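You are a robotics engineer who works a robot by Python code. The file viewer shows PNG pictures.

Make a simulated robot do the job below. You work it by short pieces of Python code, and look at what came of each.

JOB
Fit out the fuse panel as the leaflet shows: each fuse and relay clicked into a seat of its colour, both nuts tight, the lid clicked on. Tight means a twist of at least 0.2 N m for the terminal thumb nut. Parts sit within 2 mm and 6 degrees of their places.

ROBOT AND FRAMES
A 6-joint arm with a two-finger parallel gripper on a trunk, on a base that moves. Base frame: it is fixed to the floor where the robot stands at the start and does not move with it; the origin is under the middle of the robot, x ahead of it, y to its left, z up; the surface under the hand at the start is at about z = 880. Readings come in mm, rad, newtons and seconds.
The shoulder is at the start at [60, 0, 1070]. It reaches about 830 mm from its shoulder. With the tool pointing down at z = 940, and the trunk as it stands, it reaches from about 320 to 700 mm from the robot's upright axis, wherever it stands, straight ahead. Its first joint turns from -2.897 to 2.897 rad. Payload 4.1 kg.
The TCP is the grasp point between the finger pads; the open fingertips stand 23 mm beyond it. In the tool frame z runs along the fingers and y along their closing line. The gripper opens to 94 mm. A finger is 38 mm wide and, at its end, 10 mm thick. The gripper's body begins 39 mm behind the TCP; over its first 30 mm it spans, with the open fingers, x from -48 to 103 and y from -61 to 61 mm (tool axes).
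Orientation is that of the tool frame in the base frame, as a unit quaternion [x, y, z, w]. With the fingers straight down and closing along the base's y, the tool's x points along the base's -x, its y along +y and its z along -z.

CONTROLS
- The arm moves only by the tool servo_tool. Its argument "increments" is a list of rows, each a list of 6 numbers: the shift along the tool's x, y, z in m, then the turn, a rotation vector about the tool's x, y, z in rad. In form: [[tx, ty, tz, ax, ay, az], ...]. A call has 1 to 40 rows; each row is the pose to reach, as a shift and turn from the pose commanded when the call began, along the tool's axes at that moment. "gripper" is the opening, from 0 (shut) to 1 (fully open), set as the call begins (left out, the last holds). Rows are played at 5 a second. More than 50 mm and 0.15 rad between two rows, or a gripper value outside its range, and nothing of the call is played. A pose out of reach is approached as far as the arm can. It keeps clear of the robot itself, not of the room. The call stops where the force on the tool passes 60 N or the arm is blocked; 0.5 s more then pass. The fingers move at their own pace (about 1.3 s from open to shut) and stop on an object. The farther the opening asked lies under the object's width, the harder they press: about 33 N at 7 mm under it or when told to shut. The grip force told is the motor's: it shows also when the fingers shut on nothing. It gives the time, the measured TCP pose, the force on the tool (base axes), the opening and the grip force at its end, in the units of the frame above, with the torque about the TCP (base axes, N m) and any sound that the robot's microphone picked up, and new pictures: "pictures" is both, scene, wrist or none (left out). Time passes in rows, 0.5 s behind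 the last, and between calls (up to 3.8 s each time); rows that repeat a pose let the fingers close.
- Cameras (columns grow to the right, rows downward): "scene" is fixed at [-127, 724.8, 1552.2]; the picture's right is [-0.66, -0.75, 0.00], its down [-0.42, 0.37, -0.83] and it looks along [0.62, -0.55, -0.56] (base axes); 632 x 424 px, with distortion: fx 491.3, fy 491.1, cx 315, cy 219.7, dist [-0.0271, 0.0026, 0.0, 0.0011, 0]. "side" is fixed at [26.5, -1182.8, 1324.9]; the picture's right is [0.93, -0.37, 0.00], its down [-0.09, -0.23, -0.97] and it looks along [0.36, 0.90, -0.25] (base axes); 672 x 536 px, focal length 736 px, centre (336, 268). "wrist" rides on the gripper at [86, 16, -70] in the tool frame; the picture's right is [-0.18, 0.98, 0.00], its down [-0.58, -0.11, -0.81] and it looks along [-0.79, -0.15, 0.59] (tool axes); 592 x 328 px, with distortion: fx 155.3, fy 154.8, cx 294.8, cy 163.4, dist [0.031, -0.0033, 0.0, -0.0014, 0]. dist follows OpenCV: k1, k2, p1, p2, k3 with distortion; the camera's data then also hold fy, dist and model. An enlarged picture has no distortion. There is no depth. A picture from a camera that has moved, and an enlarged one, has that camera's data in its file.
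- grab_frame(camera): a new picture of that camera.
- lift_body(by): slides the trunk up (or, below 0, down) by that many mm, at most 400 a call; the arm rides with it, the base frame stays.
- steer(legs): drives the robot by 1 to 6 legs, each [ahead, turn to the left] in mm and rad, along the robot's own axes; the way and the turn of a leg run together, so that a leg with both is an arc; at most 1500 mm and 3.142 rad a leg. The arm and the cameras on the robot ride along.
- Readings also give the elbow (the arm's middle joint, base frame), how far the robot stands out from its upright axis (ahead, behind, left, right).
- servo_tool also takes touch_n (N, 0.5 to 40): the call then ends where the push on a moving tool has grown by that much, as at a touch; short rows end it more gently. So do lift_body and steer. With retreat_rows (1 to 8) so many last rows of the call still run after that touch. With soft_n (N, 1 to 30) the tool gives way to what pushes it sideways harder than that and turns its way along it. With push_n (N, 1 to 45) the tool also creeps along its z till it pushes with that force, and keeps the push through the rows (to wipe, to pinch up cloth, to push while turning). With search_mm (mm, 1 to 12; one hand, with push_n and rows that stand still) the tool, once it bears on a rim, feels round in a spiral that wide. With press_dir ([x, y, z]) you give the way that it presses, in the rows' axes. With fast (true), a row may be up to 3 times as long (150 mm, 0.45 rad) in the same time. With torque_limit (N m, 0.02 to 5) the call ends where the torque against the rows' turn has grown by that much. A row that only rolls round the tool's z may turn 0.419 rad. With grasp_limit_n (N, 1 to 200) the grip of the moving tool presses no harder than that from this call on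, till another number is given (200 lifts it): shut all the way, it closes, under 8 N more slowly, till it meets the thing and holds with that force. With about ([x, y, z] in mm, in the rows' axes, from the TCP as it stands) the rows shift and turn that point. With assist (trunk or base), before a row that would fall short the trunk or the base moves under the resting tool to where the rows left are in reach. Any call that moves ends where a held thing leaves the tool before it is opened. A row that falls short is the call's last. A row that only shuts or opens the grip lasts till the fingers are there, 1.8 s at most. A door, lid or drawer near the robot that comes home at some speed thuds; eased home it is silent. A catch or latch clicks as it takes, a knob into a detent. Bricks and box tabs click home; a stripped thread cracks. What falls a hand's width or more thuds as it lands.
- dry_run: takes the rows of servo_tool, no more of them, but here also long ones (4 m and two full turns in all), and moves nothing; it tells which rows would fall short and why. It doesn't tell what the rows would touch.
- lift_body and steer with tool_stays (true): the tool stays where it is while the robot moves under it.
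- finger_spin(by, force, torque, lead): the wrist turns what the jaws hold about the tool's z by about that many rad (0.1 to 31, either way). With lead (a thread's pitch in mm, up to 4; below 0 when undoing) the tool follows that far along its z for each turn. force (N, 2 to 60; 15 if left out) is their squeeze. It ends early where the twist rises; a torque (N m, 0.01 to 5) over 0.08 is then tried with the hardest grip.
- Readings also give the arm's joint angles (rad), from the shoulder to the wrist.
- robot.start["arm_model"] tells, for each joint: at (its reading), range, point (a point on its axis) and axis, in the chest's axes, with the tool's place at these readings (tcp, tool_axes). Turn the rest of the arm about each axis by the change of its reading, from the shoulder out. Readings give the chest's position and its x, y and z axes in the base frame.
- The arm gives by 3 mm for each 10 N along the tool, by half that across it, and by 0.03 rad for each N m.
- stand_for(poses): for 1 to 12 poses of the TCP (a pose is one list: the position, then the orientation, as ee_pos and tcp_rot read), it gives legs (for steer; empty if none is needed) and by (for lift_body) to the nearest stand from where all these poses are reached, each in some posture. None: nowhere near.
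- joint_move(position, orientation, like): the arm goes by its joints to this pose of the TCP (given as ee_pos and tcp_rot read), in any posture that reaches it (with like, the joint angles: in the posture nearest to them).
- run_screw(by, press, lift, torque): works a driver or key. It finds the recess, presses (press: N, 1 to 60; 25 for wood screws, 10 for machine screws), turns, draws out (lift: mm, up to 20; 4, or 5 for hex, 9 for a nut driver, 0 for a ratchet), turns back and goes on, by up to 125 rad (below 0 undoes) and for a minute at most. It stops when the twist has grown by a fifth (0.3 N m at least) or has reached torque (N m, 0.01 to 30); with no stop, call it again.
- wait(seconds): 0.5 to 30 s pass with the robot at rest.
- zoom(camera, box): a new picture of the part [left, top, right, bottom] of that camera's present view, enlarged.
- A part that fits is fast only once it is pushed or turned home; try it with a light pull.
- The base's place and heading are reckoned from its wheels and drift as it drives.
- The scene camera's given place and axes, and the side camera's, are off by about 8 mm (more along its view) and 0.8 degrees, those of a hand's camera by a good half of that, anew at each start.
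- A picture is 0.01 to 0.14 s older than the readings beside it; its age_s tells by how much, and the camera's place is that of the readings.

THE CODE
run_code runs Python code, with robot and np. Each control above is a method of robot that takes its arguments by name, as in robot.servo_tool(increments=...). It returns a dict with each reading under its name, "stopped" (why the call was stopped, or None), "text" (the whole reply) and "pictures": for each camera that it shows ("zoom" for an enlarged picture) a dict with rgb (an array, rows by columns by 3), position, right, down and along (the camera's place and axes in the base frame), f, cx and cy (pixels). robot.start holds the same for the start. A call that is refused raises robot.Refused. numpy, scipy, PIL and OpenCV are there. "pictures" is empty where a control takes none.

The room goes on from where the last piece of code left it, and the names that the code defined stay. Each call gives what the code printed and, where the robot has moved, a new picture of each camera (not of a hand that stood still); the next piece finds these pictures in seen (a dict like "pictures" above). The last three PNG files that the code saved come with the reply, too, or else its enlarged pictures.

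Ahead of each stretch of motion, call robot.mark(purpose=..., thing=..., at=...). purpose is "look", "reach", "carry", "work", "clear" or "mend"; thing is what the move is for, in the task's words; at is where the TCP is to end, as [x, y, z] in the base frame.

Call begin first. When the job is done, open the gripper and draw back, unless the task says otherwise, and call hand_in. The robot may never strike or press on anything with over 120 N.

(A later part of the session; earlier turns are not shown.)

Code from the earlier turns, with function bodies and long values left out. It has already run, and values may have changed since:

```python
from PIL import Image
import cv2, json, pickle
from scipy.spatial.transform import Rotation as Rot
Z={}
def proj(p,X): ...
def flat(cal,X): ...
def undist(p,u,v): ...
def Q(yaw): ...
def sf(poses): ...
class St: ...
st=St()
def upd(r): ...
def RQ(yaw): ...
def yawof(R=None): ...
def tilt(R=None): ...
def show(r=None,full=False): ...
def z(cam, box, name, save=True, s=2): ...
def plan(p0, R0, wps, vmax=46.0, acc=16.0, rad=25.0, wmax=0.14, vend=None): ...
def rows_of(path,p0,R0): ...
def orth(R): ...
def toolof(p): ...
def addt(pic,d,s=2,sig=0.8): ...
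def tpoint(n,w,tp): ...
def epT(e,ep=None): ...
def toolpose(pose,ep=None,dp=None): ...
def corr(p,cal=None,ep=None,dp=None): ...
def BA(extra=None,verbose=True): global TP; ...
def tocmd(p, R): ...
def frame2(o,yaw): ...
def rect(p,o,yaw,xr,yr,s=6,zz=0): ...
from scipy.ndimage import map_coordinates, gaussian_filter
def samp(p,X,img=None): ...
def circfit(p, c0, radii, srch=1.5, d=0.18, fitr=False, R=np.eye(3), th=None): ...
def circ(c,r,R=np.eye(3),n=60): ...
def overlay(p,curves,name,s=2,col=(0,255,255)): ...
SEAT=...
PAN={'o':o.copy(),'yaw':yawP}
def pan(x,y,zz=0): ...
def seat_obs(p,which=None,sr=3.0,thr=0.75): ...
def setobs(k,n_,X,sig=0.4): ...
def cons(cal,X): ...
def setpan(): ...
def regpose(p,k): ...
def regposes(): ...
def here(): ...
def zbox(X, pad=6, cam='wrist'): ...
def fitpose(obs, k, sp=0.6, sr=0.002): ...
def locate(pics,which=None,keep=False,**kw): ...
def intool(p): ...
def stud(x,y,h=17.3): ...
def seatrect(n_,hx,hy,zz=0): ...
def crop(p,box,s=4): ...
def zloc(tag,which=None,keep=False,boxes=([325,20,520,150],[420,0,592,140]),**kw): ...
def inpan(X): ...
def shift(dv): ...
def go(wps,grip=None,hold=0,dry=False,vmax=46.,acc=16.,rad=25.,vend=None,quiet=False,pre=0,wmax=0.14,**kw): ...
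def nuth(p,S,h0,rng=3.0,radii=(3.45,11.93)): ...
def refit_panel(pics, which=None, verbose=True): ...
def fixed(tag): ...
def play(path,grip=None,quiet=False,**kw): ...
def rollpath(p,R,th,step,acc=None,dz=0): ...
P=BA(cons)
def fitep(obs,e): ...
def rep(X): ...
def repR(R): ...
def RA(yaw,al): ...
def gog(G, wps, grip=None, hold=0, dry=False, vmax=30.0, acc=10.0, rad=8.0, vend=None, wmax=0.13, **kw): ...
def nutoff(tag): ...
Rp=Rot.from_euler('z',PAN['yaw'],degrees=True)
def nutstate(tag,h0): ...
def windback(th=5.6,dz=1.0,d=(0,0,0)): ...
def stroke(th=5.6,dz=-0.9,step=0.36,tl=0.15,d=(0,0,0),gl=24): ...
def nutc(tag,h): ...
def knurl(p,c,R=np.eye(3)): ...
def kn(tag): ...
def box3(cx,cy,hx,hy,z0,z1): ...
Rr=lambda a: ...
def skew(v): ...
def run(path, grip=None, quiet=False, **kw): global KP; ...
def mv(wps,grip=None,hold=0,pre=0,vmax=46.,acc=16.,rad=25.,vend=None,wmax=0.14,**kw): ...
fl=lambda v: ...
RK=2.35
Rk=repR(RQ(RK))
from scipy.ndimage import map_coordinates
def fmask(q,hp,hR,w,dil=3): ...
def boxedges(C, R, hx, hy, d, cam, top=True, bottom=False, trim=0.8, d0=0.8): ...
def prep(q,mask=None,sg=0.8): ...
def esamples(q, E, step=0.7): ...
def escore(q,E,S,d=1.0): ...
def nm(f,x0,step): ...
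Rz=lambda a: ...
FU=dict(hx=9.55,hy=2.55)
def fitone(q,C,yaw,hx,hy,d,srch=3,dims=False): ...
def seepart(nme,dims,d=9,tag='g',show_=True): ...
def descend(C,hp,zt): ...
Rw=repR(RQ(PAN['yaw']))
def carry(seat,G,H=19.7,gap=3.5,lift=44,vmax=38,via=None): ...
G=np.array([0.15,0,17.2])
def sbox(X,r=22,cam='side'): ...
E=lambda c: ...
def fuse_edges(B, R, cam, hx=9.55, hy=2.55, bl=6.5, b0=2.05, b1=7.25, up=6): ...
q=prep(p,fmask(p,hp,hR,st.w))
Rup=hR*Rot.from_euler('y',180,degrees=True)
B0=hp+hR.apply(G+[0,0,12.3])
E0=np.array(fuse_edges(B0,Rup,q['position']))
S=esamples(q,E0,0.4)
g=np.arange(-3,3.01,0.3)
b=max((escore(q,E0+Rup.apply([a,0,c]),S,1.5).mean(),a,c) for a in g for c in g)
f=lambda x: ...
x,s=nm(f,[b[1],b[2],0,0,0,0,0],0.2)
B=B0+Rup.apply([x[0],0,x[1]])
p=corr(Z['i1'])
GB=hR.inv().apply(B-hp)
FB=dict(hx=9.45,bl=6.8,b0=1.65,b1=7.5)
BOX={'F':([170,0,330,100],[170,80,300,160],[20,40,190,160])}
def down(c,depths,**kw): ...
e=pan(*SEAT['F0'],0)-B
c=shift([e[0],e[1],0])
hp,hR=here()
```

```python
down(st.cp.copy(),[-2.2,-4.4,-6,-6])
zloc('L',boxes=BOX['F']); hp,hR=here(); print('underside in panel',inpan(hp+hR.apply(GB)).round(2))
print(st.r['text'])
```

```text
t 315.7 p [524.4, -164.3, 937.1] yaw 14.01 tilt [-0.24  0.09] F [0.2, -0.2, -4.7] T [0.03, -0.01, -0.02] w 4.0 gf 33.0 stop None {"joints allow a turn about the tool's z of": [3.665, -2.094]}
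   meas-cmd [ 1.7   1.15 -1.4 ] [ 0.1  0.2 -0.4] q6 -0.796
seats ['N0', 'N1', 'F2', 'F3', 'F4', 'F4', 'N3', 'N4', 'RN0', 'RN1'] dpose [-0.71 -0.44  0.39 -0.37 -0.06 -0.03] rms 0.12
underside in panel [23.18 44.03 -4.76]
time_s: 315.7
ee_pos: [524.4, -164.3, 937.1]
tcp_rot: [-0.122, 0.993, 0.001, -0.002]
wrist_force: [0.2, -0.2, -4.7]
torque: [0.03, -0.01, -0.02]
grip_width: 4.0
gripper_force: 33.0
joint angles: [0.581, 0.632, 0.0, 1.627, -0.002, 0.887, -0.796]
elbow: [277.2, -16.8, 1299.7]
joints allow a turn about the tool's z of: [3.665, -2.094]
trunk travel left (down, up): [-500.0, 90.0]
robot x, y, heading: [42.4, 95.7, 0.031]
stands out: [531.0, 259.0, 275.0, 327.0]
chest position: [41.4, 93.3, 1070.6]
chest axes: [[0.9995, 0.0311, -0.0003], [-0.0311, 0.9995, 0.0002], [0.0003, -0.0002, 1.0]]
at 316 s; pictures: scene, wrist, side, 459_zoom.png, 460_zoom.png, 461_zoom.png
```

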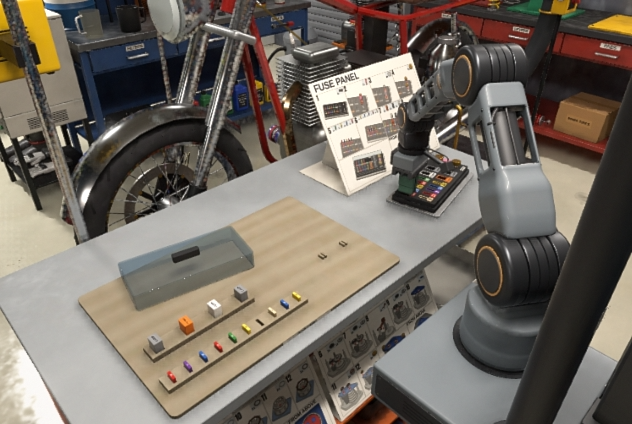

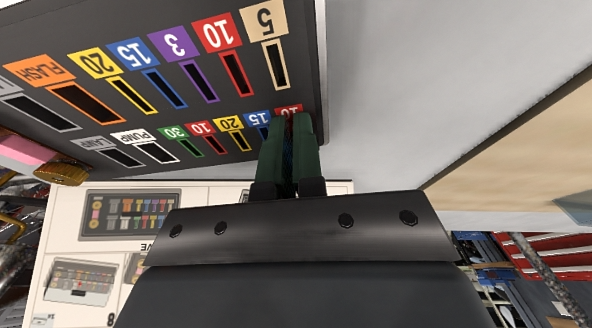

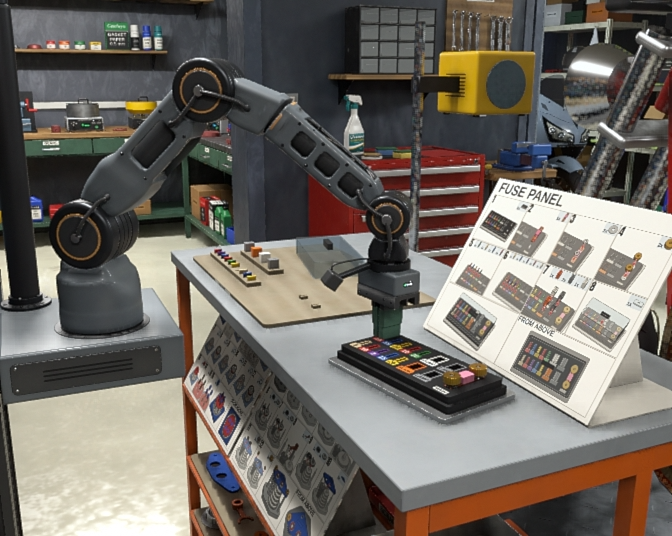

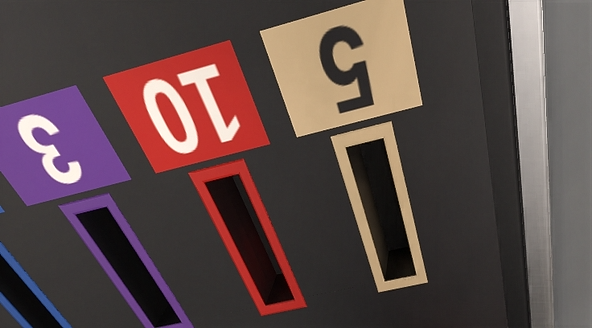

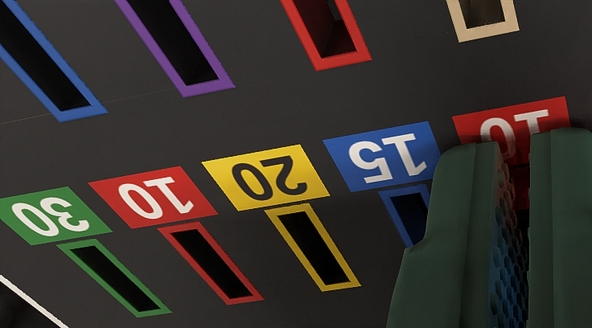

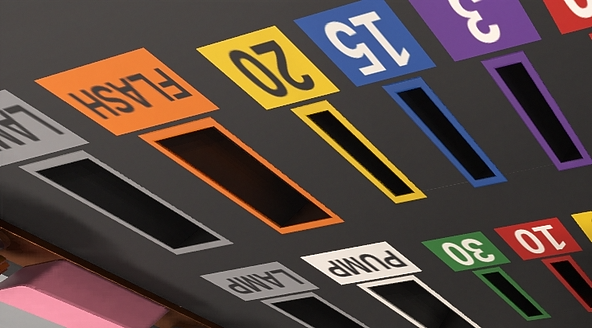

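```python
hp,hR=here()
ims=[]
acc=None
for nme in ('Lc','Lb','La'):
    p=corr(Z[nme]); im=rect(p,pan(0,0),PAN['yaw'],(-60,50),(-135,60),6)
    m=im.max(-1)>0; m=cv2.erode(m.astype(np.uint8),np.ones((7,7),np.uint8))>0
    acc=im if acc is None else np.where(m[...,None],im,acc)
Image.fromarray(acc).save('a.png')
def rect_edges(cx,cy,hx,hy,zz=0,trim=0.7):
    return [(pan(cx+a*hx,cy-hy+trim,zz),pan(cx+a*hx,cy+hy-trim,zz)) for a in(-1,1)]+[(pan(cx-hx+trim,cy+b*hy,zz),pan(cx+hx-trim,cy+b*hy,zz)) for b in(-1,1)]
for nme in ('La','Lb','Lc'):
    p=corr(Z[nme]); q=prep(p,fmask(p,hp,hR,st.w))
    for k,(x,y) in SEAT.items():
        x0=[-17.5,0,5.5,8.8] if k[0]!='R' else [-19.5,0,5.5,15]
        S=esamples(q,rect_edges(x+x0[0],y,*x0[2:]))
        if len(S[0])<(70 if k[0]!='R' else 100): continue
        best=max((escore(q,rect_edges(x+x0[0]+a,y,x0[2]+b,x0[3]+c),S,2).mean(),a,b,c) for a in np.arange(-1.5,1.6,.5) for b in np.arange(-1,1.1,.5) for c in np.arange(-2,2.1,.5))
        xx,s=nm(lambda v:-escore(q,rect_edges(x+v[0],y+v[1],v[2],v[3]),S).mean(),[x0[0]+best[1],0,x0[2]+best[2],x0[3]+best[3]],0.2)
        print(nme,k,xx.round(2),round(s,1))
```

```text
La N1 [-16.93  -0.08   4.7    9.05] 7.5
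Lb F2 [-17.69  -0.11   5.52   9.03] 11.5
Lb F3 [-17.7   -0.13   5.54   9.06] 7.9
Lc F3 [-17.73  -0.13   5.54   9.08] 7.8
Lc F4 [-18.49  -0.16   4.74   9.04] 7.2
Lc N4 [-17.75  -0.18   5.53   9.05] 11.0
Lc RF0 [-19.74  -0.18   5.52  14.09] 13.2
Lc RF1 [-18.5   -0.16   6.75  13.95] 10.0
Lc RN0 [-19.75  -0.24   5.52  14.06] 9.6
at 316 s; pictures: a.png
```

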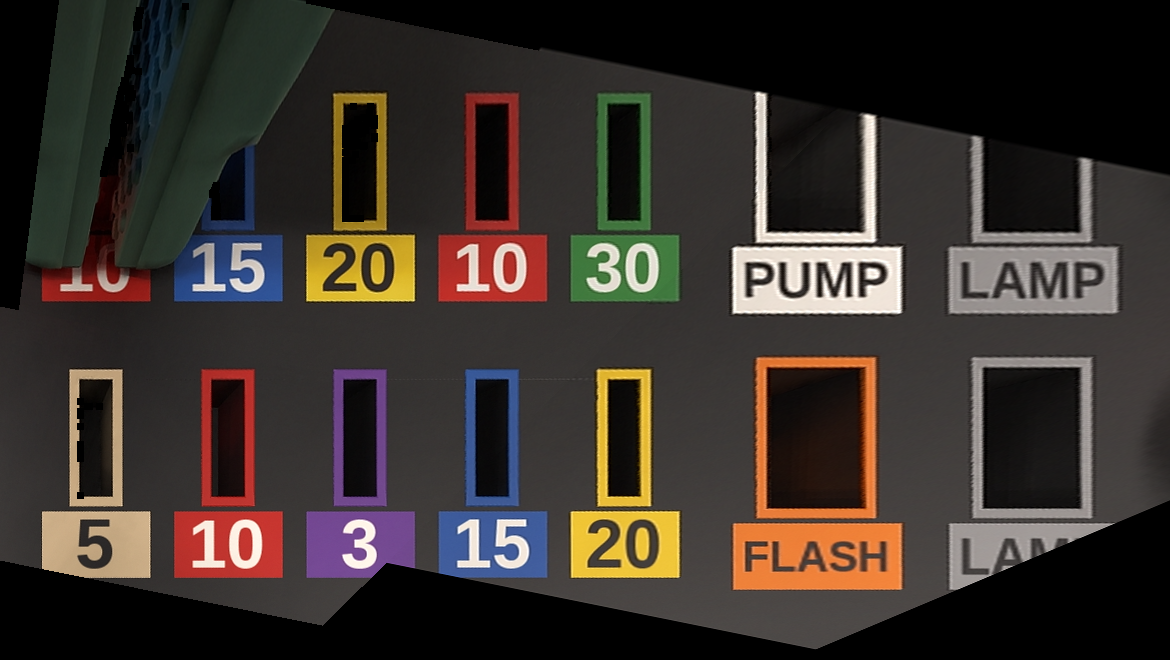

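```python
DONE={'F0':8.3}
def occl(p,hp,hR,w,extra=()):
    m=fmask(p,hp,hR,w)
    for k,h in DONE.items():
        hx,hy=(11.8,8.2) if k[0]=='R' else (9.9,2.9)
        X=np.array(seatrect(k,hx,hy,0)+seatrect(k,hx,hy,h+.5))
        if ((X-p['position'])@p['along']).min()>10: cv2.fillConvexPoly(m,cv2.convexHull(np.round(proj(p,X)).astype(np.int32)),1)
    for X in extra: cv2.fillConvexPoly(m,cv2.convexHull(np.round(proj(p,X)).astype(np.int32)),1)
    if p['cam']=='wrist':
        X=hp+hR.apply(np.array([[x,y,zz] for x in(-48,50) for y in(-64,64) for zz in(-38,-45)])); X=X[(X-p['position'])@p['along']>5]
        cv2.fillConvexPoly(m,cv2.convexHull(np.round(np.clip(proj(p,X),-5000,5000)).astype(np.int32)),1)
    return cv2.dilate(m,np.ones((5,5),np.uint8))
def label_obs(p,mask,sr=2.0):
    out={}; V=gaussian_filter(np.sqrt(p['rgb'].max(-1).astype(np.float32))*16,0.8); H,W=V.shape
    for k,(x,y) in SEAT.items():
        cx,hx,hy=(x-19.75,5.52,14.05) if k[0]=='R' else (x-17.72,5.53,9.05)
        pts=[(a*hx,t,a,0) for a in(-1,1) for t in np.arange(-hy+1,hy-.9,.8)]+[(t,b*hy,0,b) for b in(-1,1) for t in np.arange(-hx+1,hx-.9,.6)]
        pts=np.array(pts); X=pan(cx,y,.12)+Rp.apply(np.c_[pts[:,:2],0*pts[:,0]]); N=Rp.apply(np.c_[pts[:,2:],0*pts[:,0]])
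        if ((X-p['position'])@p['along']).min()<15: continue
        uv=proj(p,X); ok=(uv[:,0]>12)&(uv[:,0]<W-12)&(uv[:,1]>12)&(uv[:,1]<H-12); ok[ok]=mask[uv[ok,1].astype(int),uv[ok,0].astype(int)]==0
        if ok.mean()<0.7 or min(ok[pts[:,2]==0].mean(),ok[pts[:,3]==0].mean())<0.45: continue
        X,N=X[ok],N[ok]
        def sc(v,d=0.3):
            Y=X+Rp.apply([v[0],v[1],0]); a=proj(p,Y-N*d); b=proj(p,Y+N*d)
            g=map_coordinates(V,[a[:,1]-.5,a[:,0]-.5],order=1,mode='nearest')-map_coordinates(V,[b[:,1]-.5,b[:,0]-.5],order=1,mode='nearest'); return np.mean(np.tanh(g/90))
        g=np.arange(-sr,sr+.01,.4); b=max((sc([a,c],.45),a,c) for a in g for c in g)
        v,s=nm(lambda v:-sc(v,.22),b[1:],0.15)
        if s>0.15: out[k]=(pan(cx,y,.12),proj(p,pan(cx+v[0],y+v[1],.12)),v,s)
    return out
def zl2(seat,tag='L',verbose=True,extra=()):
    # fix the hand's pose on the seats and labels round a seat
    x,y=SEAT[seat]; names=[]
    groups=[[(x0+dx,yy+dy) for dx in(-25,13) for dy in (-11,11) for yy in ys] for x0 in ([23,-23] if x>0 else [-23]) for ys in ([y+22,y+66],[y-22,y-66],[y-22,y+22])[:(3 if x0<x else 2)]]
    for i,g in enumerate(groups):
        g=[(a,np.clip(b,-128,55)) for a,b in g]
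        if np.ptp([b for a,b in g])<18: continue
        bx=zbox([pan(a,b) for a,b in g],4)
        if bx[3]-bx[1]<25: continue
        z('wrist',bx,tag+'abcdef'[i],save=False); names.append(tag+'abcdef'[i])
    k=Z[names[0]]['pose']; empt=[s for s in SEAT if s not in DONE and s!=seat]
    for it in range(2):
        obs=[]; hp,hR=here()
        for n_ in names:
            p=corr(Z[n_]); m=occl(p,hp,hR,st.w,extra)
            for s,v in seat_obs(p,empt,thr=0.88).items():
                uv=proj(p,np.array(seatrect(s,*((13.2,10) if s[0]=='R' else (11.3,4.5))))).astype(int)
                if m[uv[:,1],uv[:,0]].max()==0: obs.append((n_,pan(*SEAT[s]),v[0],0.35,s))
            for s,v in label_obs(p,m,sr=2.0 if it==0 else 0.8).items(): obs.append((n_,v[0],v[1],0.4,s.lower()))
        d,e=fitpose([o[:4] for o in obs],k)
    if verbose: print(len(obs),'marks',sorted(set(o[4] for o in obs)),'dpose',np.concatenate([d[:3],d[3:]*1000]).round(2),'rms',round(e,2))
    return len(obs),e
import time; t0=time.time(); zl2('F0'); hp,hR=here(); print('underside in panel',inpan(hp+hR.apply(GB)).round(2),time.time()-t0)
def prof(L,vmax,vs,ve):
    for n in range(2,200):
        v=np.array([min(vmax,vs[i] if i<len(vs) else vmax,ve[n-1-i] if n-1-i<len(ve) else vmax) for i in range(n)],float)
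        if v.sum()>=L: break
    ex=v.sum()-L; big=np.maximum(v-10,0)
    return v-big*ex/big.sum() if big.sum()>ex else v*L/v.sum()
def flow(wps,vmax=46.,vs=(3,8,14,23,34),ve=(2,5,8,13,21,33),rad=14.,hold=0,wmax=0.14):
    d=plan(st.cp,st.cR,wps,vmax=1.0,acc=1e3,rad=rad,wmax=wmax) if False else None
    Ps=[st.cp]+[np.array(w[0],float) for w in wps]; Rs=[st.cR]+[w[1] for w in wps]; k=vmax/wmax
    V=[np.concatenate([p,k*(R*st.cR.inv()).as_rotvec()]) for p,R in zip(Ps,Rs)]; nrm=lambda d:max(np.linalg.norm(d[:3]),np.linalg.norm(d[3:]))
    pts=[V[0]]
    for i in range(1,len(V)-1):
        a,b=V[i-1]-V[i],V[i+1]-V[i]; la,lb=nrm(a),nrm(b)
        ra=min(rad if la<80 else rad*3.5,la*.5); rb=min(rad if lb<80 else rad*3.5,lb*.5)
        A=V[i]+a*ra/la; B=V[i]+b*rb/lb; pts+=[(1-t)**2*A+2*t*(1-t)*V[i]+t*t*B for t in np.linspace(0,1,14)]
    pts=np.array(pts+[V[-1]]); s=np.concatenate([[0],np.cumsum([nrm(d) for d in np.diff(pts,axis=0)])])
    out=[]
    for x in np.cumsum(prof(s[-1],vmax,vs,ve)):
        q=np.array([np.interp(x,s,pts[:,j]) for j in range(6)]); out.append((q[:3],Rot.from_rotvec(q[3:]/k)*st.cR))
    return out+[out[-1]]*hold
tg=rep(P['f8']+[0,0,16.0])
pth=flow([(st.cp+[0,0,34],st.cR),(tg+[0,0,38],Rk),(tg,Rk)]); print(len(pth)); print(np.array([p for p,R in pth]).round(1))
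Image.fromarray(np.zeros((8,8,3),np.uint8)).save('a.png')
```

```text
19 marks ['F2', 'F3', 'N0', 'N1', 'N2', 'N3', 'N4', 'f1', 'f2', 'f3', 'n0', 'n1', 'n2', 'n3', 'n4'] dpose [-0.65 -0.44  0.3  -0.93 -0.8  -0.29] rms 0.44
underside in panel [23.26 43.99 -4.84] 6.200179576873779
20
[[ 522.7 -165.4  941.5]
 [ 522.7 -165.4  949.5]
 [ 522.4 -164.   962.9]
 [ 518.1 -144.3  970.5]
 [ 511.2 -112.9  971.4]
 [ 502.   -70.6  970.6]
 [ 492.7  -28.3  969.7]
 [ 483.4   14.   968.9]
 [ 474.2   56.3  968. ]
 [ 464.9   98.5  967.1]
 [ 455.7  140.8  966.3]
 [ 446.4  183.1  965.4]
 [ 437.2  225.4  964.6]
 [ 427.9  267.7  963.7]
 [ 421.3  298.1  961. ]
 [ 417.5  315.3  952.3]
 [ 417.3  316.3  939.7]
 [ 417.3  316.3  931.7]
 [ 417.3  316.3  926.7]
 [ 417.3  316.3  924.7]]
at 316 s; pictures: a.png
```

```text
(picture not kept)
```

```python
def release(thing,w):
    robot.mark(purpose='clear',thing=thing,at=fl(st.p)); run([(st.cp,st.cR)],grip=w)
def reach(nme,thing,zt,w,lift=34,above=38):
    tg=rep(P[nme]+[0,0,zt]); robot.mark(purpose='reach',thing=thing,at=fl(tg))
    return run(flow([(st.cp+[0,0,lift],st.cR),(tg+[0,0,above],Rk),(tg,Rk)]),grip=w)
release('red 10 A fuse',13)
if 10<st.w<19:
    reach('f8','blue 15 A fuse',16.5,13)
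    C,yw,s,hp=seepart('f8',FU)
    z('side',sbox(pan(*SEAT['F0'],4)),'b')
```

```text
t 316.9 p [524.4, -164.4, 937.1] yaw 14.01 tilt [-0.24  0.09] F [-0.2, -0.3, 0.5] T [-0.01, 0.02, 0.01] w 12.7 gf 0.1 stop None {'mean force': [-0.57, 0.09, 0.07], "joints allow a turn about the tool's z of": [3.665, -2.094]}
   meas-cmd [ 1.7   1.05 -1.4 ] [ 0.1  0.2 -0.4] q6 -0.796
t 321.2 p [416.9, 316.0, 926.9] yaw 2.75 tilt [-0.34 -0.01] F [-0.1, -0.8, 0.0] T [-0.01, 0.0, -0.02] w 12.7 gf 0.1 stop None {"joints allow a turn about the tool's z of": [2.443, -3.491]}
   meas-cmd [-0.42 -0.25  1.67] [-0.01  0.34  0.32] q6 0.56
f8 seen off [ 0.17 -0.54  0.  ] yaw 2.17 score 6.2 67 in tool [-0.88 -0.32 18.33]
at 321 s; pictures: scene, wrist, side, g.png, b.png
```

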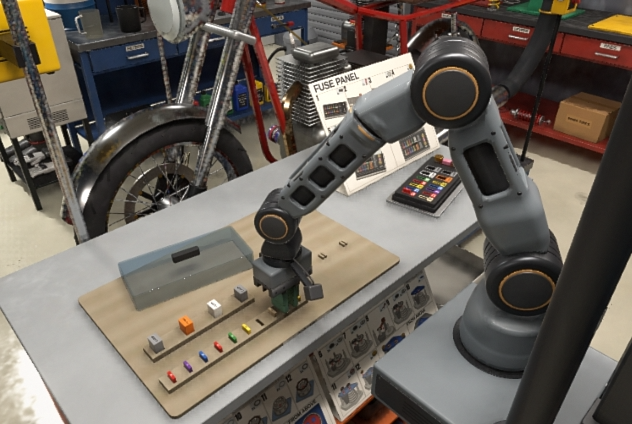

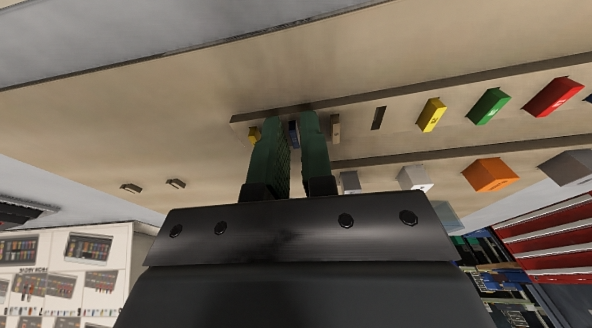

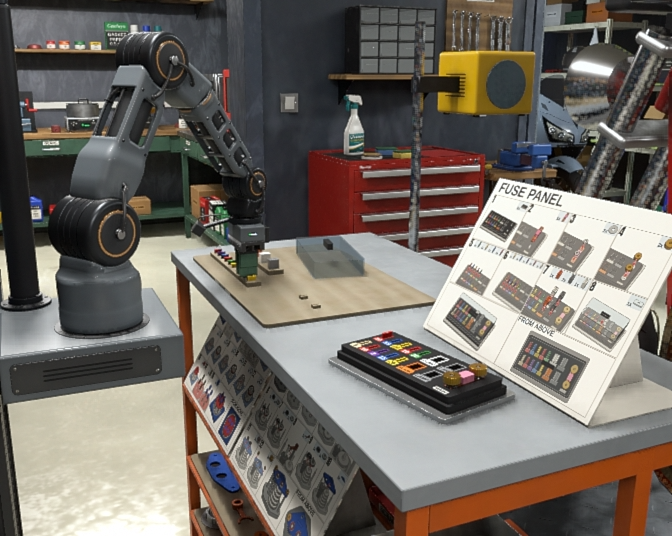

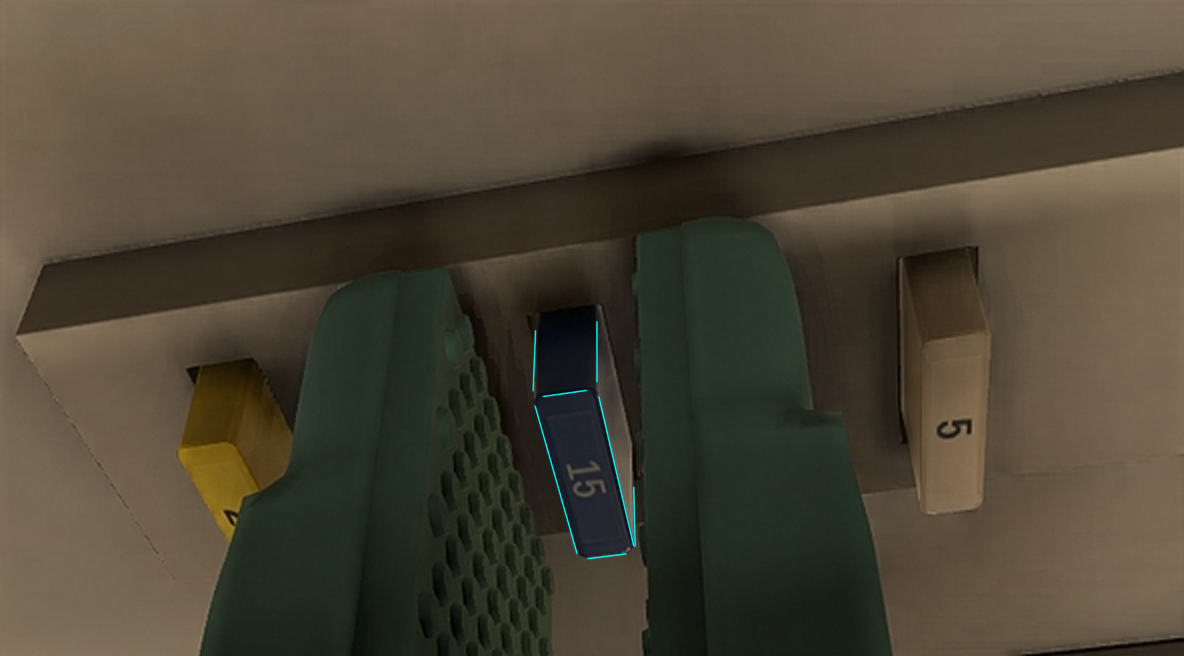

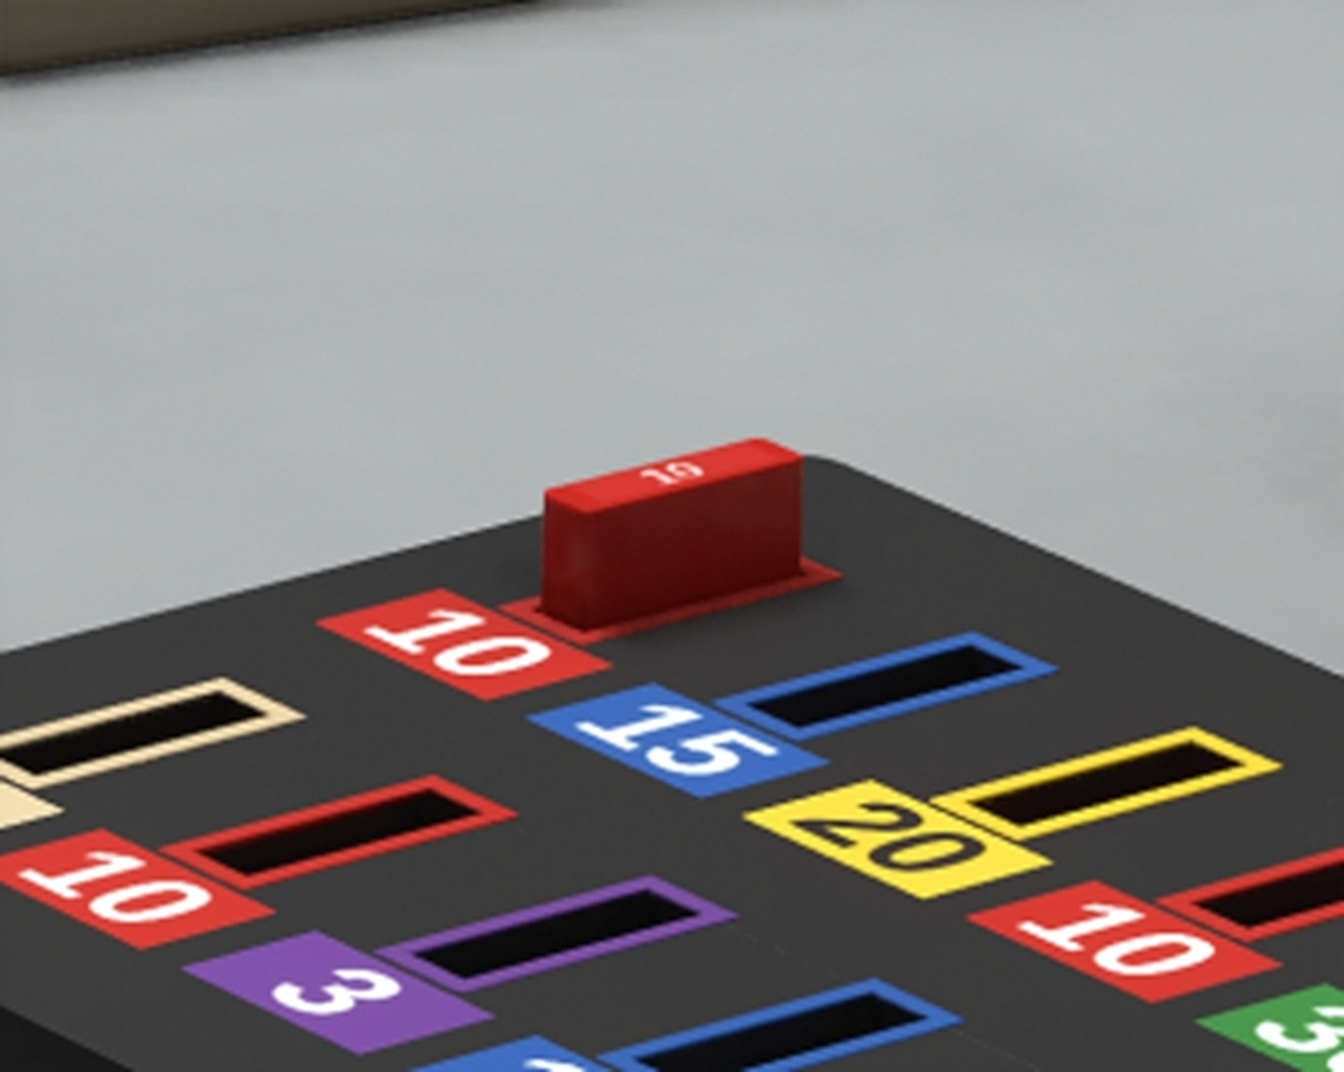

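```python
def grip_carry(nme,seat,thing,C,zt_ok,zt,dims,H,gap=3.0,lift=44,vmax=40):
    hp,hR=here(); g=hR.inv().apply(C-hp)
    if abs(g[1])>1.1 or abs(g[0])>2.5 or not zt_ok[0]<g[2]<zt_ok[1]:
        c=shift(C+[0,0,zt]-hp); run([((st.cp+c)/2,st.cR),(c,st.cR)])
        C,yw,s,hp=seepart(nme,dims,d=9 if nme[0]=='f' else 18); hp,hR=here(); g=hR.inv().apply(C-hp)
    run([(st.cp,st.cR)]*2,grip=0,grasp_limit_n=200)
    lo,hi=(3,6) if nme[0]=='f' else (13,17)
    assert lo<st.w<hi, 'width'
    G=np.array([g[0],0,g[2]]); tg=rep(pan(*SEAT[seat],gap+H))-Rw.apply(G)
    robot.mark(purpose='carry',thing=thing,at=fl(tg-[0,0,gap+7]))
    top=max(st.cp[2]+lift,tg[2]+20)
    run(flow([(np.r_[st.cp[:2],top],st.cR),(np.r_[tg[:2],max(top-2,tg[2]+24)],Rw),(tg,Rw)],vmax=vmax,vs=(2,5,9,15,22,31),ve=(2,5,8,13,20,29),hold=1))
    return G
def seefuse(seat,G,tag='b'):
    zl2(seat); hp,hR=here()
    p=corr(z('side',sbox(pan(*SEAT[seat],8)),'sf',save=False)); q=prep(p,fmask(p,hp,hR,st.w))
    Rup=hR*Rot.from_euler('y',180,degrees=True); B0=hp+hR.apply(G+[0,0,12.9])
    E0=np.array(fuse_edges(B0,Rup,q['position'],**FB)); S=esamples(q,E0,0.4)
    g=np.arange(-2.4,2.41,0.3); b=max((escore(q,E0+Rup.apply([a,0,c]),S,1.5).mean(),a,c) for a in g for c in g)
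    Ef=lambda x:fuse_edges(B0+Rup.apply([x[0],0,x[1]]),Rup*Rot.from_euler('y',x[2]*3,degrees=True),q['position'],**FB)
    x,s=nm(lambda x:-escore(q,Ef(x),S).mean(),[b[1],b[2],0],0.2); B=B0+Rup.apply([x[0],0,x[1]])
    print('underside - seat',(inpan(B)-[*SEAT[seat],0]).round(2),'in tool',hR.inv().apply(B-hp).round(2),'pitch %.1f'%(x[2]*3),'yaw err %.2f'%(yawof(hR)-PAN['yaw']),'score %.1f'%s)
    overlay(p,[list(e) for e in Ef(x)]+[seatrect(seat,9.8,2.85)],tag)
    return B,hR.inv().apply(B-hp),x[2]*3,s
G=grip_carry('f8','F1','blue 15 A fuse',C,(15.9,17.9),16.0,FU,19.7)
B,GB,pit,s=seefuse('F1',G)
```

```text
t 321.8 p [419.2, 316.4, 924.4] yaw 2.75 tilt [-0.34 -0.12] F [-0.3, 0.3, 0.6] T [0.0, 0.03, 0.0] w 12.7 gf 0.0 stop None {"joints allow a turn about the tool's z of": [2.443, -3.491]}
   meas-cmd [1.45 0.61 0.36] [-0.14  0.27  0.3 ] q6 0.557
f8 seen off [ 0.28 -0.02  0.  ] yaw 2.31 score 5.9 67 in tool [ 1.6   0.17 16.07]
t 323.0 p [419.2, 316.4, 924.4] yaw 2.18 tilt [-0.34 -0.12] F [0.9, -0.1, -0.7] T [-0.01, 0.01, 0.01] w 3.6 gf 33.1 stop None {'mean force': [0.01, 0.05, 0.16], "joints allow a turn about the tool's z of": [2.443, -3.491]}
   meas-cmd [1.45 0.61 0.36] [-0.14  0.27 -0.27] q6 0.565
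t 327.9 p [530.5, -185.0, 951.3] yaw 14.25 tilt [-0.1  -0.13] F [0.1, 0.5, -0.2] T [0.02, 0.01, 0.02] w 3.6 gf 32.4 stop None {"joints allow a turn about the tool's z of": [3.84, -2.094]}
   meas-cmd [0.52 0.71 0.32] [-0.13  0.1  -0.2 ] q6 -0.82
19 marks ['F3', 'F4', 'N0', 'N1', 'N2', 'N3', 'N4', 'f0', 'f1', 'f2', 'f3', 'f4', 'n2', 'n3', 'n4'] dpose [ 0.13  0.16  0.43  0.21  0.25 -0.66] rms 0.52
underside - seat [ 0.39  0.38 10.26] in tool [ 1.27  0.   29.08] pitch -0.8 yaw err -0.30 score 5.6
at 328 s; pictures: scene, wrist, side, g.png, b.png
```

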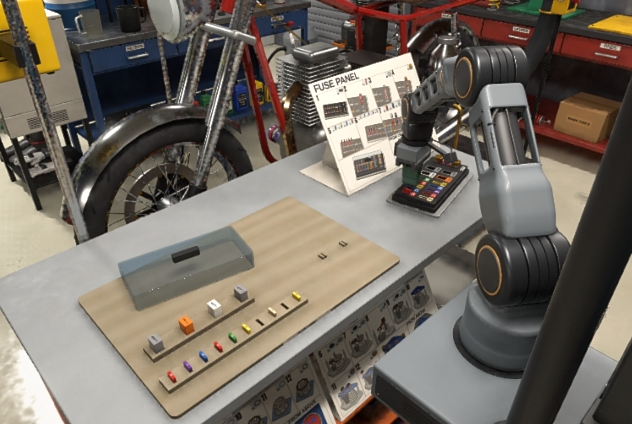

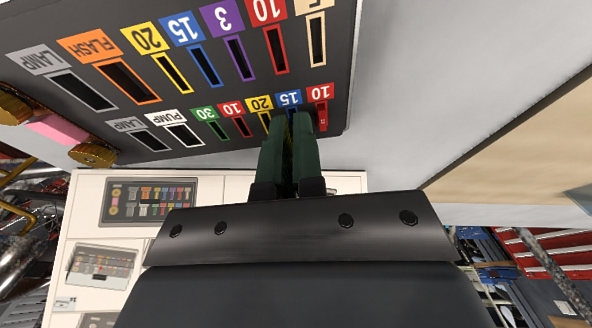

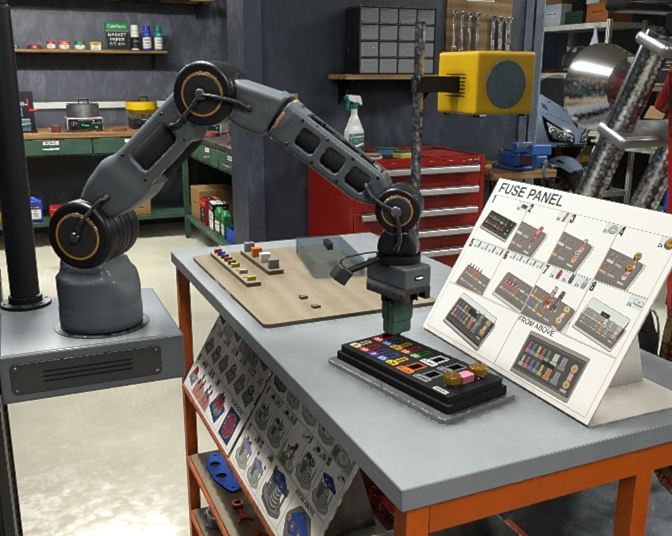

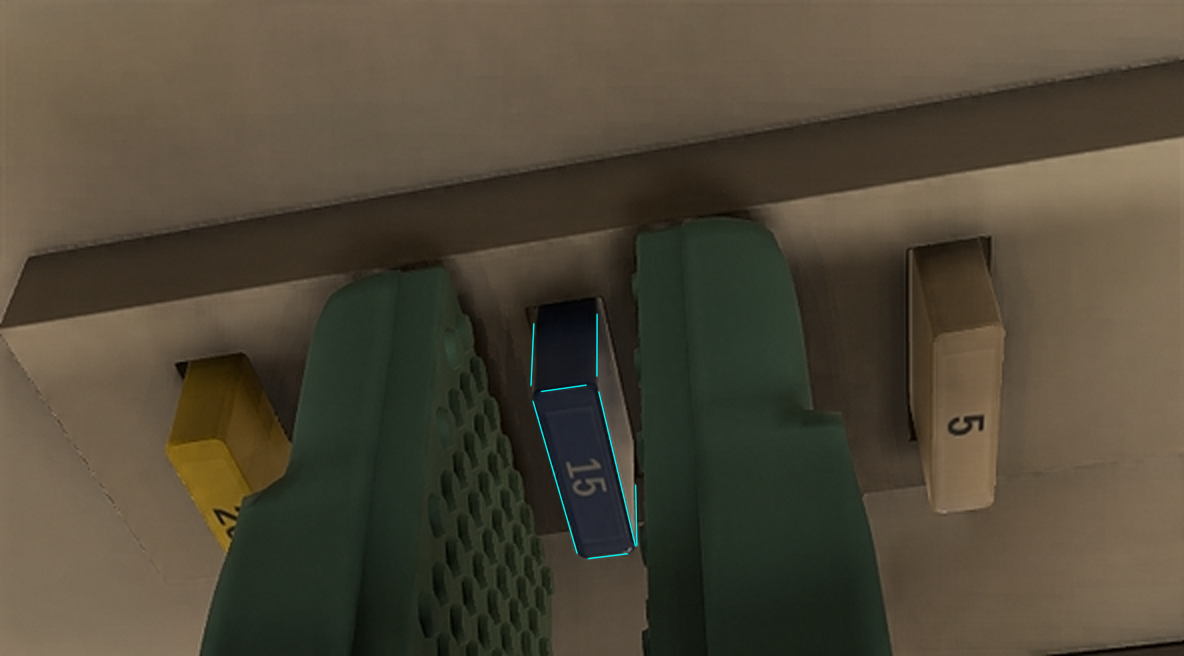

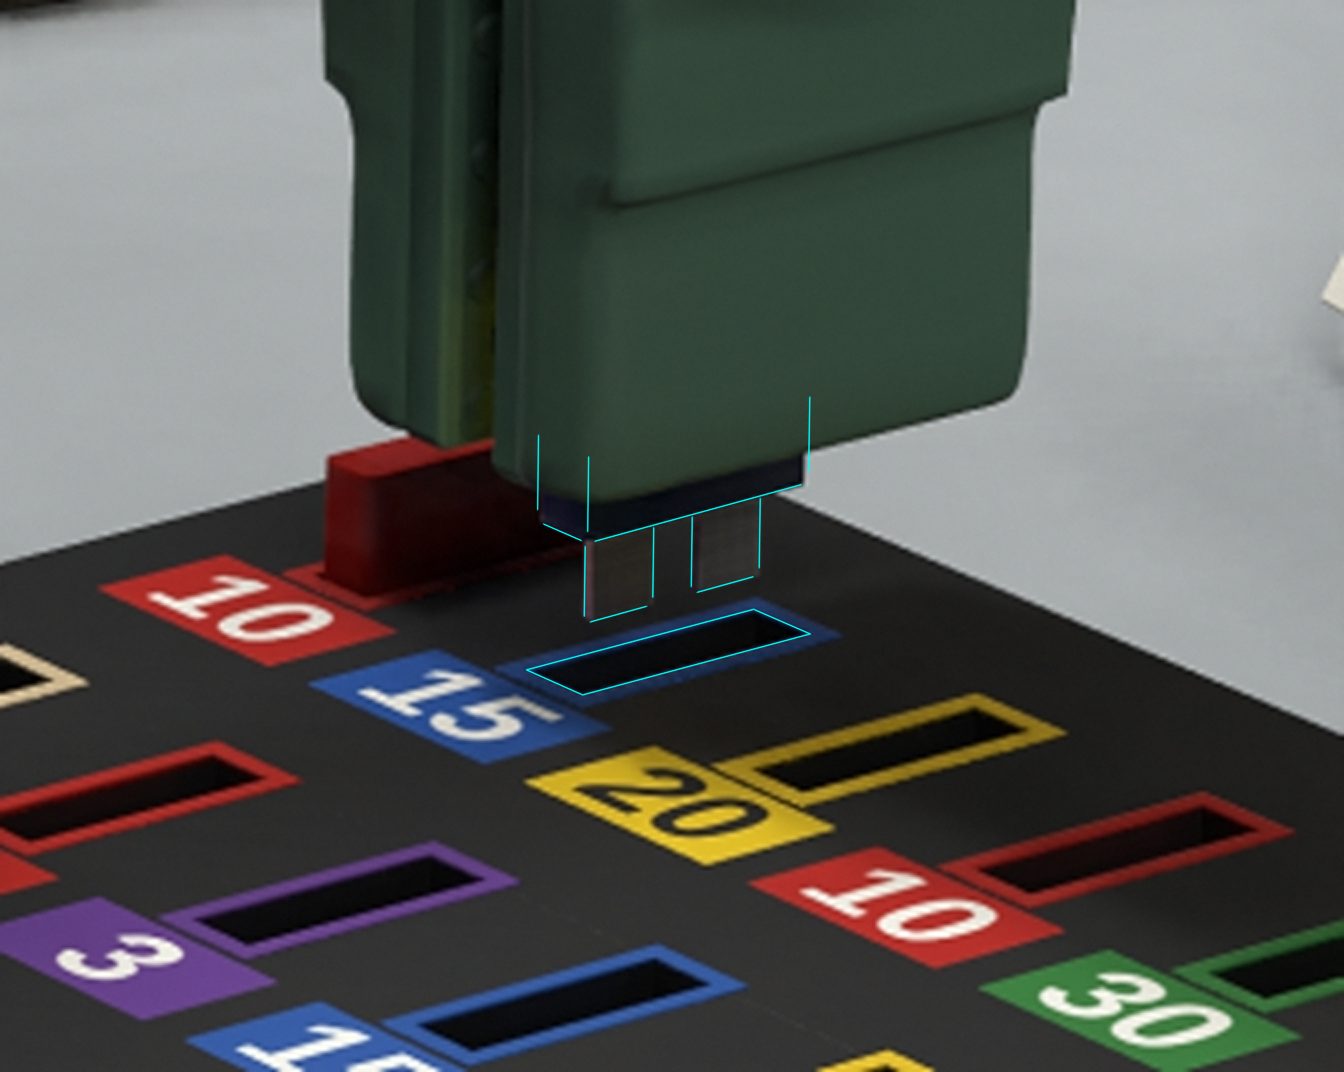

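```python
def under(seat,GB):
    zl2(seat,verbose=False); hp,hR=here(); u=inpan(hp+hR.apply(GB))-[*SEAT[seat],0]; print('   underside - seat',u.round(2)); return u
def press(seat,thing,B,GB,over=8.7,guard=16,home=-4.3,pull=5.6,aim=(0.1,0)):
    e=pan(SEAT[seat][0]+aim[0],SEAT[seat][1]+aim[1],0)-B; c=shift([e[0],e[1],0]); h=-e[2]
    robot.mark(purpose='work',thing=thing,at=fl(st.p+e+[0,0,home-.5]))
    ds=list(np.cumsum(prof(h-0.3,3.2,(1.5,2.6),(1.6,2.3))))+list(h+np.arange(1.2,over+.01,1.5))
    r=down(c,ds,touch_n=guard); heard=r.get('heard'); u=under(seat,GB)
    if not(heard and u[2]<home): return False
    r=down(st.cp.copy(),[-pull*.37,-pull*.74,-pull,-pull]); u2=under(seat,GB)
    return bool(u2[2]<home and st.F[2]<-1.5 and not r.get('heard'))
ok=press('F1','blue 15 A fuse',B,GB); print(ok)
z('side',sbox(pan(*SEAT['F1'],4)),'b')
```

```text
t 330.4 p [530.4, -185.1, 936.9] yaw 14.25 tilt [ 0.03 -0.23] F [-1.6, 1.3, 6.9] T [0.06, 0.0, -0.01] w 3.6 gf 33.5 stop None {"joints allow a turn about the tool's z of": [3.84, -2.094], 'heard': 'snap'}
   meas-cmd [0.38 0.74 4.7 ] [-0.21 -0.05 -0.2 ] q6 -0.82
   underside - seat [-0.05  0.   -4.62]
t 331.3 p [530.5, -185.1, 936.9] yaw 14.25 tilt [-0.1  -0.13] F [-0.1, -0.3, -4.7] T [-0.02, 0.01, 0.01] w 3.6 gf 33.1 stop None {"joints allow a turn about the tool's z of": [3.84, -2.094]}
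   meas-cmd [ 0.48  0.74 -0.9 ] [-0.11  0.08 -0.2 ] q6 -0.82
   underside - seat [-0.04  0.01 -4.66]
True
at 331 s; pictures: scene, wrist, side, b.png
```

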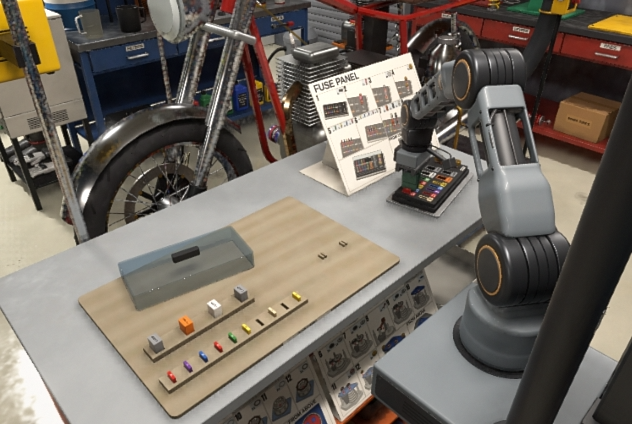

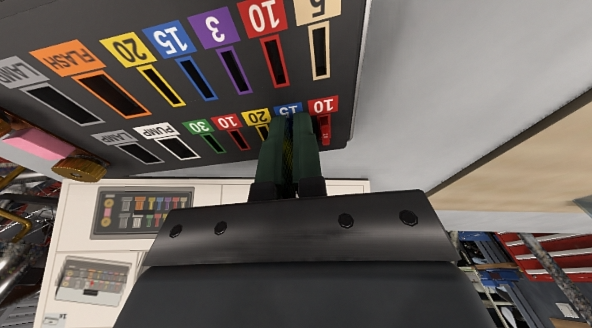

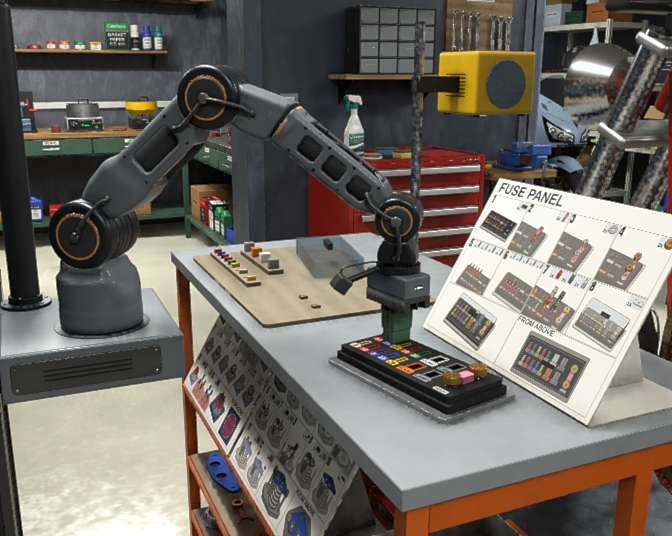

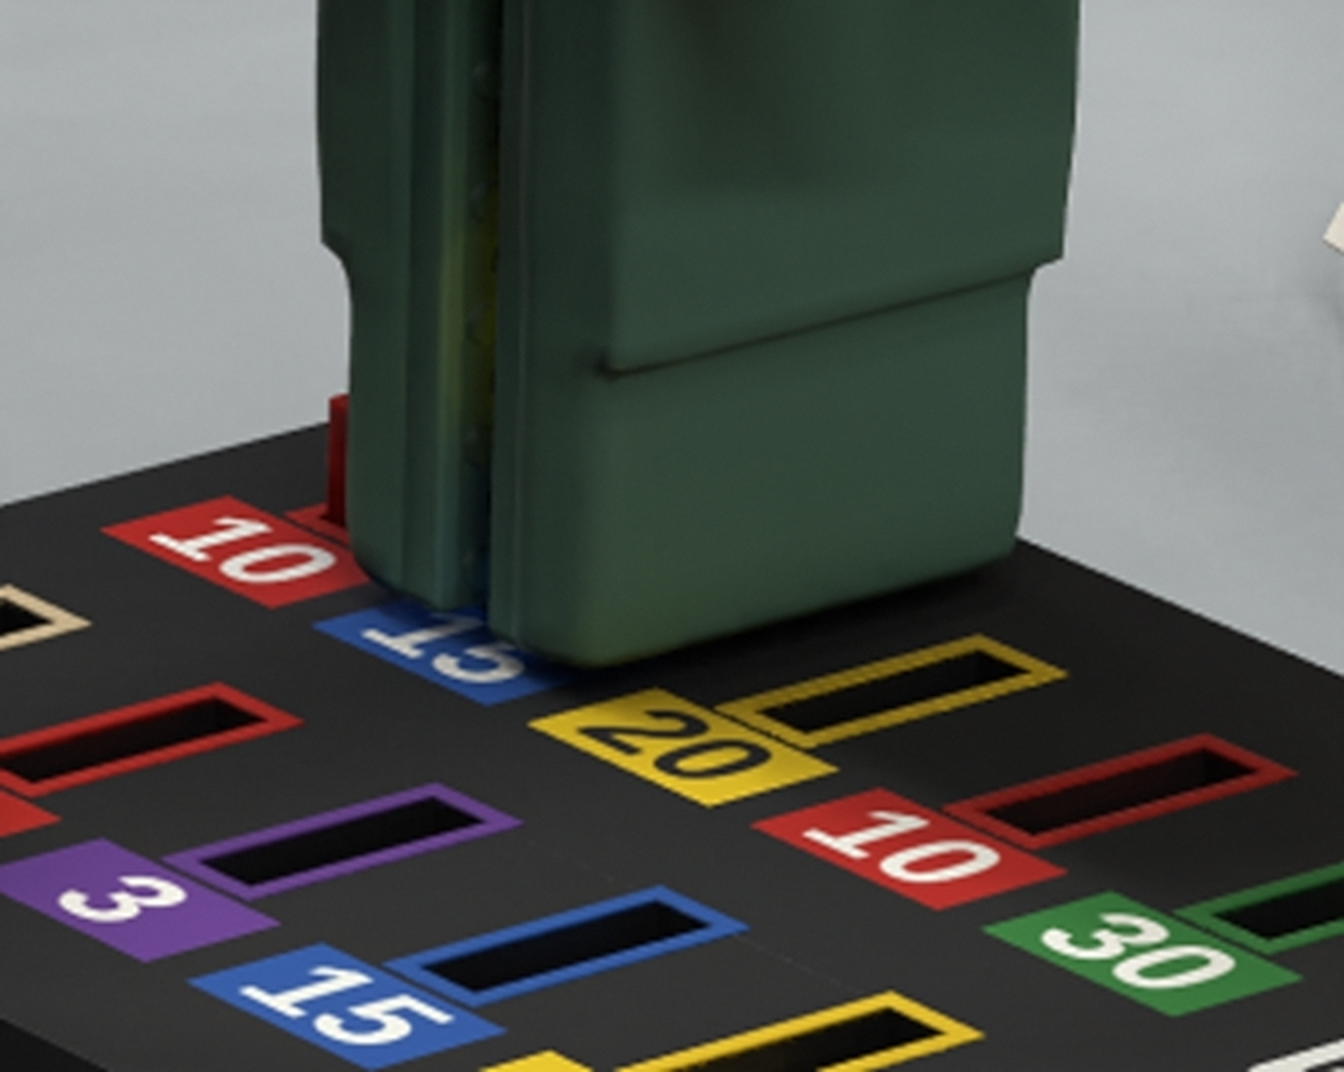

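```python
NAME={'f0':'red 10 A fuse','f1':'purple 3 A fuse','f2':'blue 15 A fuse','f3':'red 10 A fuse','f4':'green 30 A fuse','f5':'yellow 20 A fuse','f6':'red 10 A fuse','f7':'tan 5 A fuse','f8':'blue 15 A fuse','f9':'yellow 20 A fuse'}
def fetch(prev,prevseat,nme,seat):
    global C,G,B,GB
    DONE[prevseat]=8.3
    release(NAME[prev],13); assert 10<st.w<19
    r=reach(nme,NAME[nme],15.6,13); assert not r['stopped'] and np.abs(st.F).max()<3
    C,yw,s,hp=seepart(nme,FU); assert s>4.5 and abs(yw-RK)<2.5 and np.linalg.norm(C-P[nme])<2.2
    G=grip_carry(nme,seat,NAME[nme],C,(15.6,18.2),16.5,FU,19.7); assert not st.r['stopped'] and st.w>3
    B,GB,pit,s=seefuse(seat,G)
    return s>4.5 and abs(pit)<2 and GB[2]>28.4 and np.abs(GB-G-[0,0,12.9]).max()<1.5
print(fetch('f8','F1','f9','F2'))
```

```text
t 332.5 p [530.5, -185.2, 937.1] yaw 14.25 tilt [-0.1  -0.13] F [0.3, 0.3, -0.8] T [0.0, 0.0, 0.0] w 13.2 gf 0.2 stop None {'mean force': [-0.03, 0.27, -0.05], "joints allow a turn about the tool's z of": [3.84, -2.094]}
   meas-cmd [ 0.48  0.64 -0.7 ] [-0.11  0.08 -0.2 ] q6 -0.82
t 337.0 p [420.9, 285.0, 924.5] yaw 2.52 tilt [0.34 0.12] F [-0.4, -0.2, -1.2] T [0.03, -0.01, 0.01] w 13.2 gf 0.1 stop None {"joints allow a turn about the tool's z of": [2.443, -3.491]}
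   meas-cmd [ 2.32 -1.13  0.18] [ 0.12 -0.34  0.09] q6 0.494
f9 seen off [ 0.96 -0.74  0.  ] yaw 2.23 score 6.2 70 in tool [ 1.01  0.19 16.31]
t 337.9 p [420.8, 285.1, 924.4] yaw 2.52 tilt [0.34 0.12] F [-0.8, -0.5, -0.3] T [0.04, 0.02, 0.0] w 3.8 gf 32.7 stop None {'mean force': [-0.2, -0.07, 0.41], "joints allow a turn about the tool's z of": [2.443, -3.491]}
   meas-cmd [ 1.25 -0.61  0.01] [ 0.11 -0.29  0.11] q6 0.494
t 342.6 p [534.5, -206.2, 950.0] yaw 14.25 tilt [ 0.13 -0.1 ] F [-0.8, 1.0, 0.4] T [0.0, 0.0, 0.0] w 3.8 gf 32.9 stop None {"joints allow a turn about the tool's z of": [3.84, -2.094]}
   meas-cmd [-0.41  0.95 -1.22] [-0.1  -0.13 -0.2 ] q6 -0.853
17 marks ['F4', 'N1', 'N2', 'N3', 'N4', 'RF0', 'RN0', 'f0', 'f1', 'f3', 'f4', 'n3', 'n4', 'rn0'] dpose [-0.05 -0.43  0.    0.3   0.3  -1.61] rms 0.46
underside - seat [-0.36  1.07  9.66] in tool [ 0.76  0.   29.36] pitch -0.4 yaw err -0.29 score 5.0
True
at 343 s; pictures: scene, wrist, side, g.png, b.png
```

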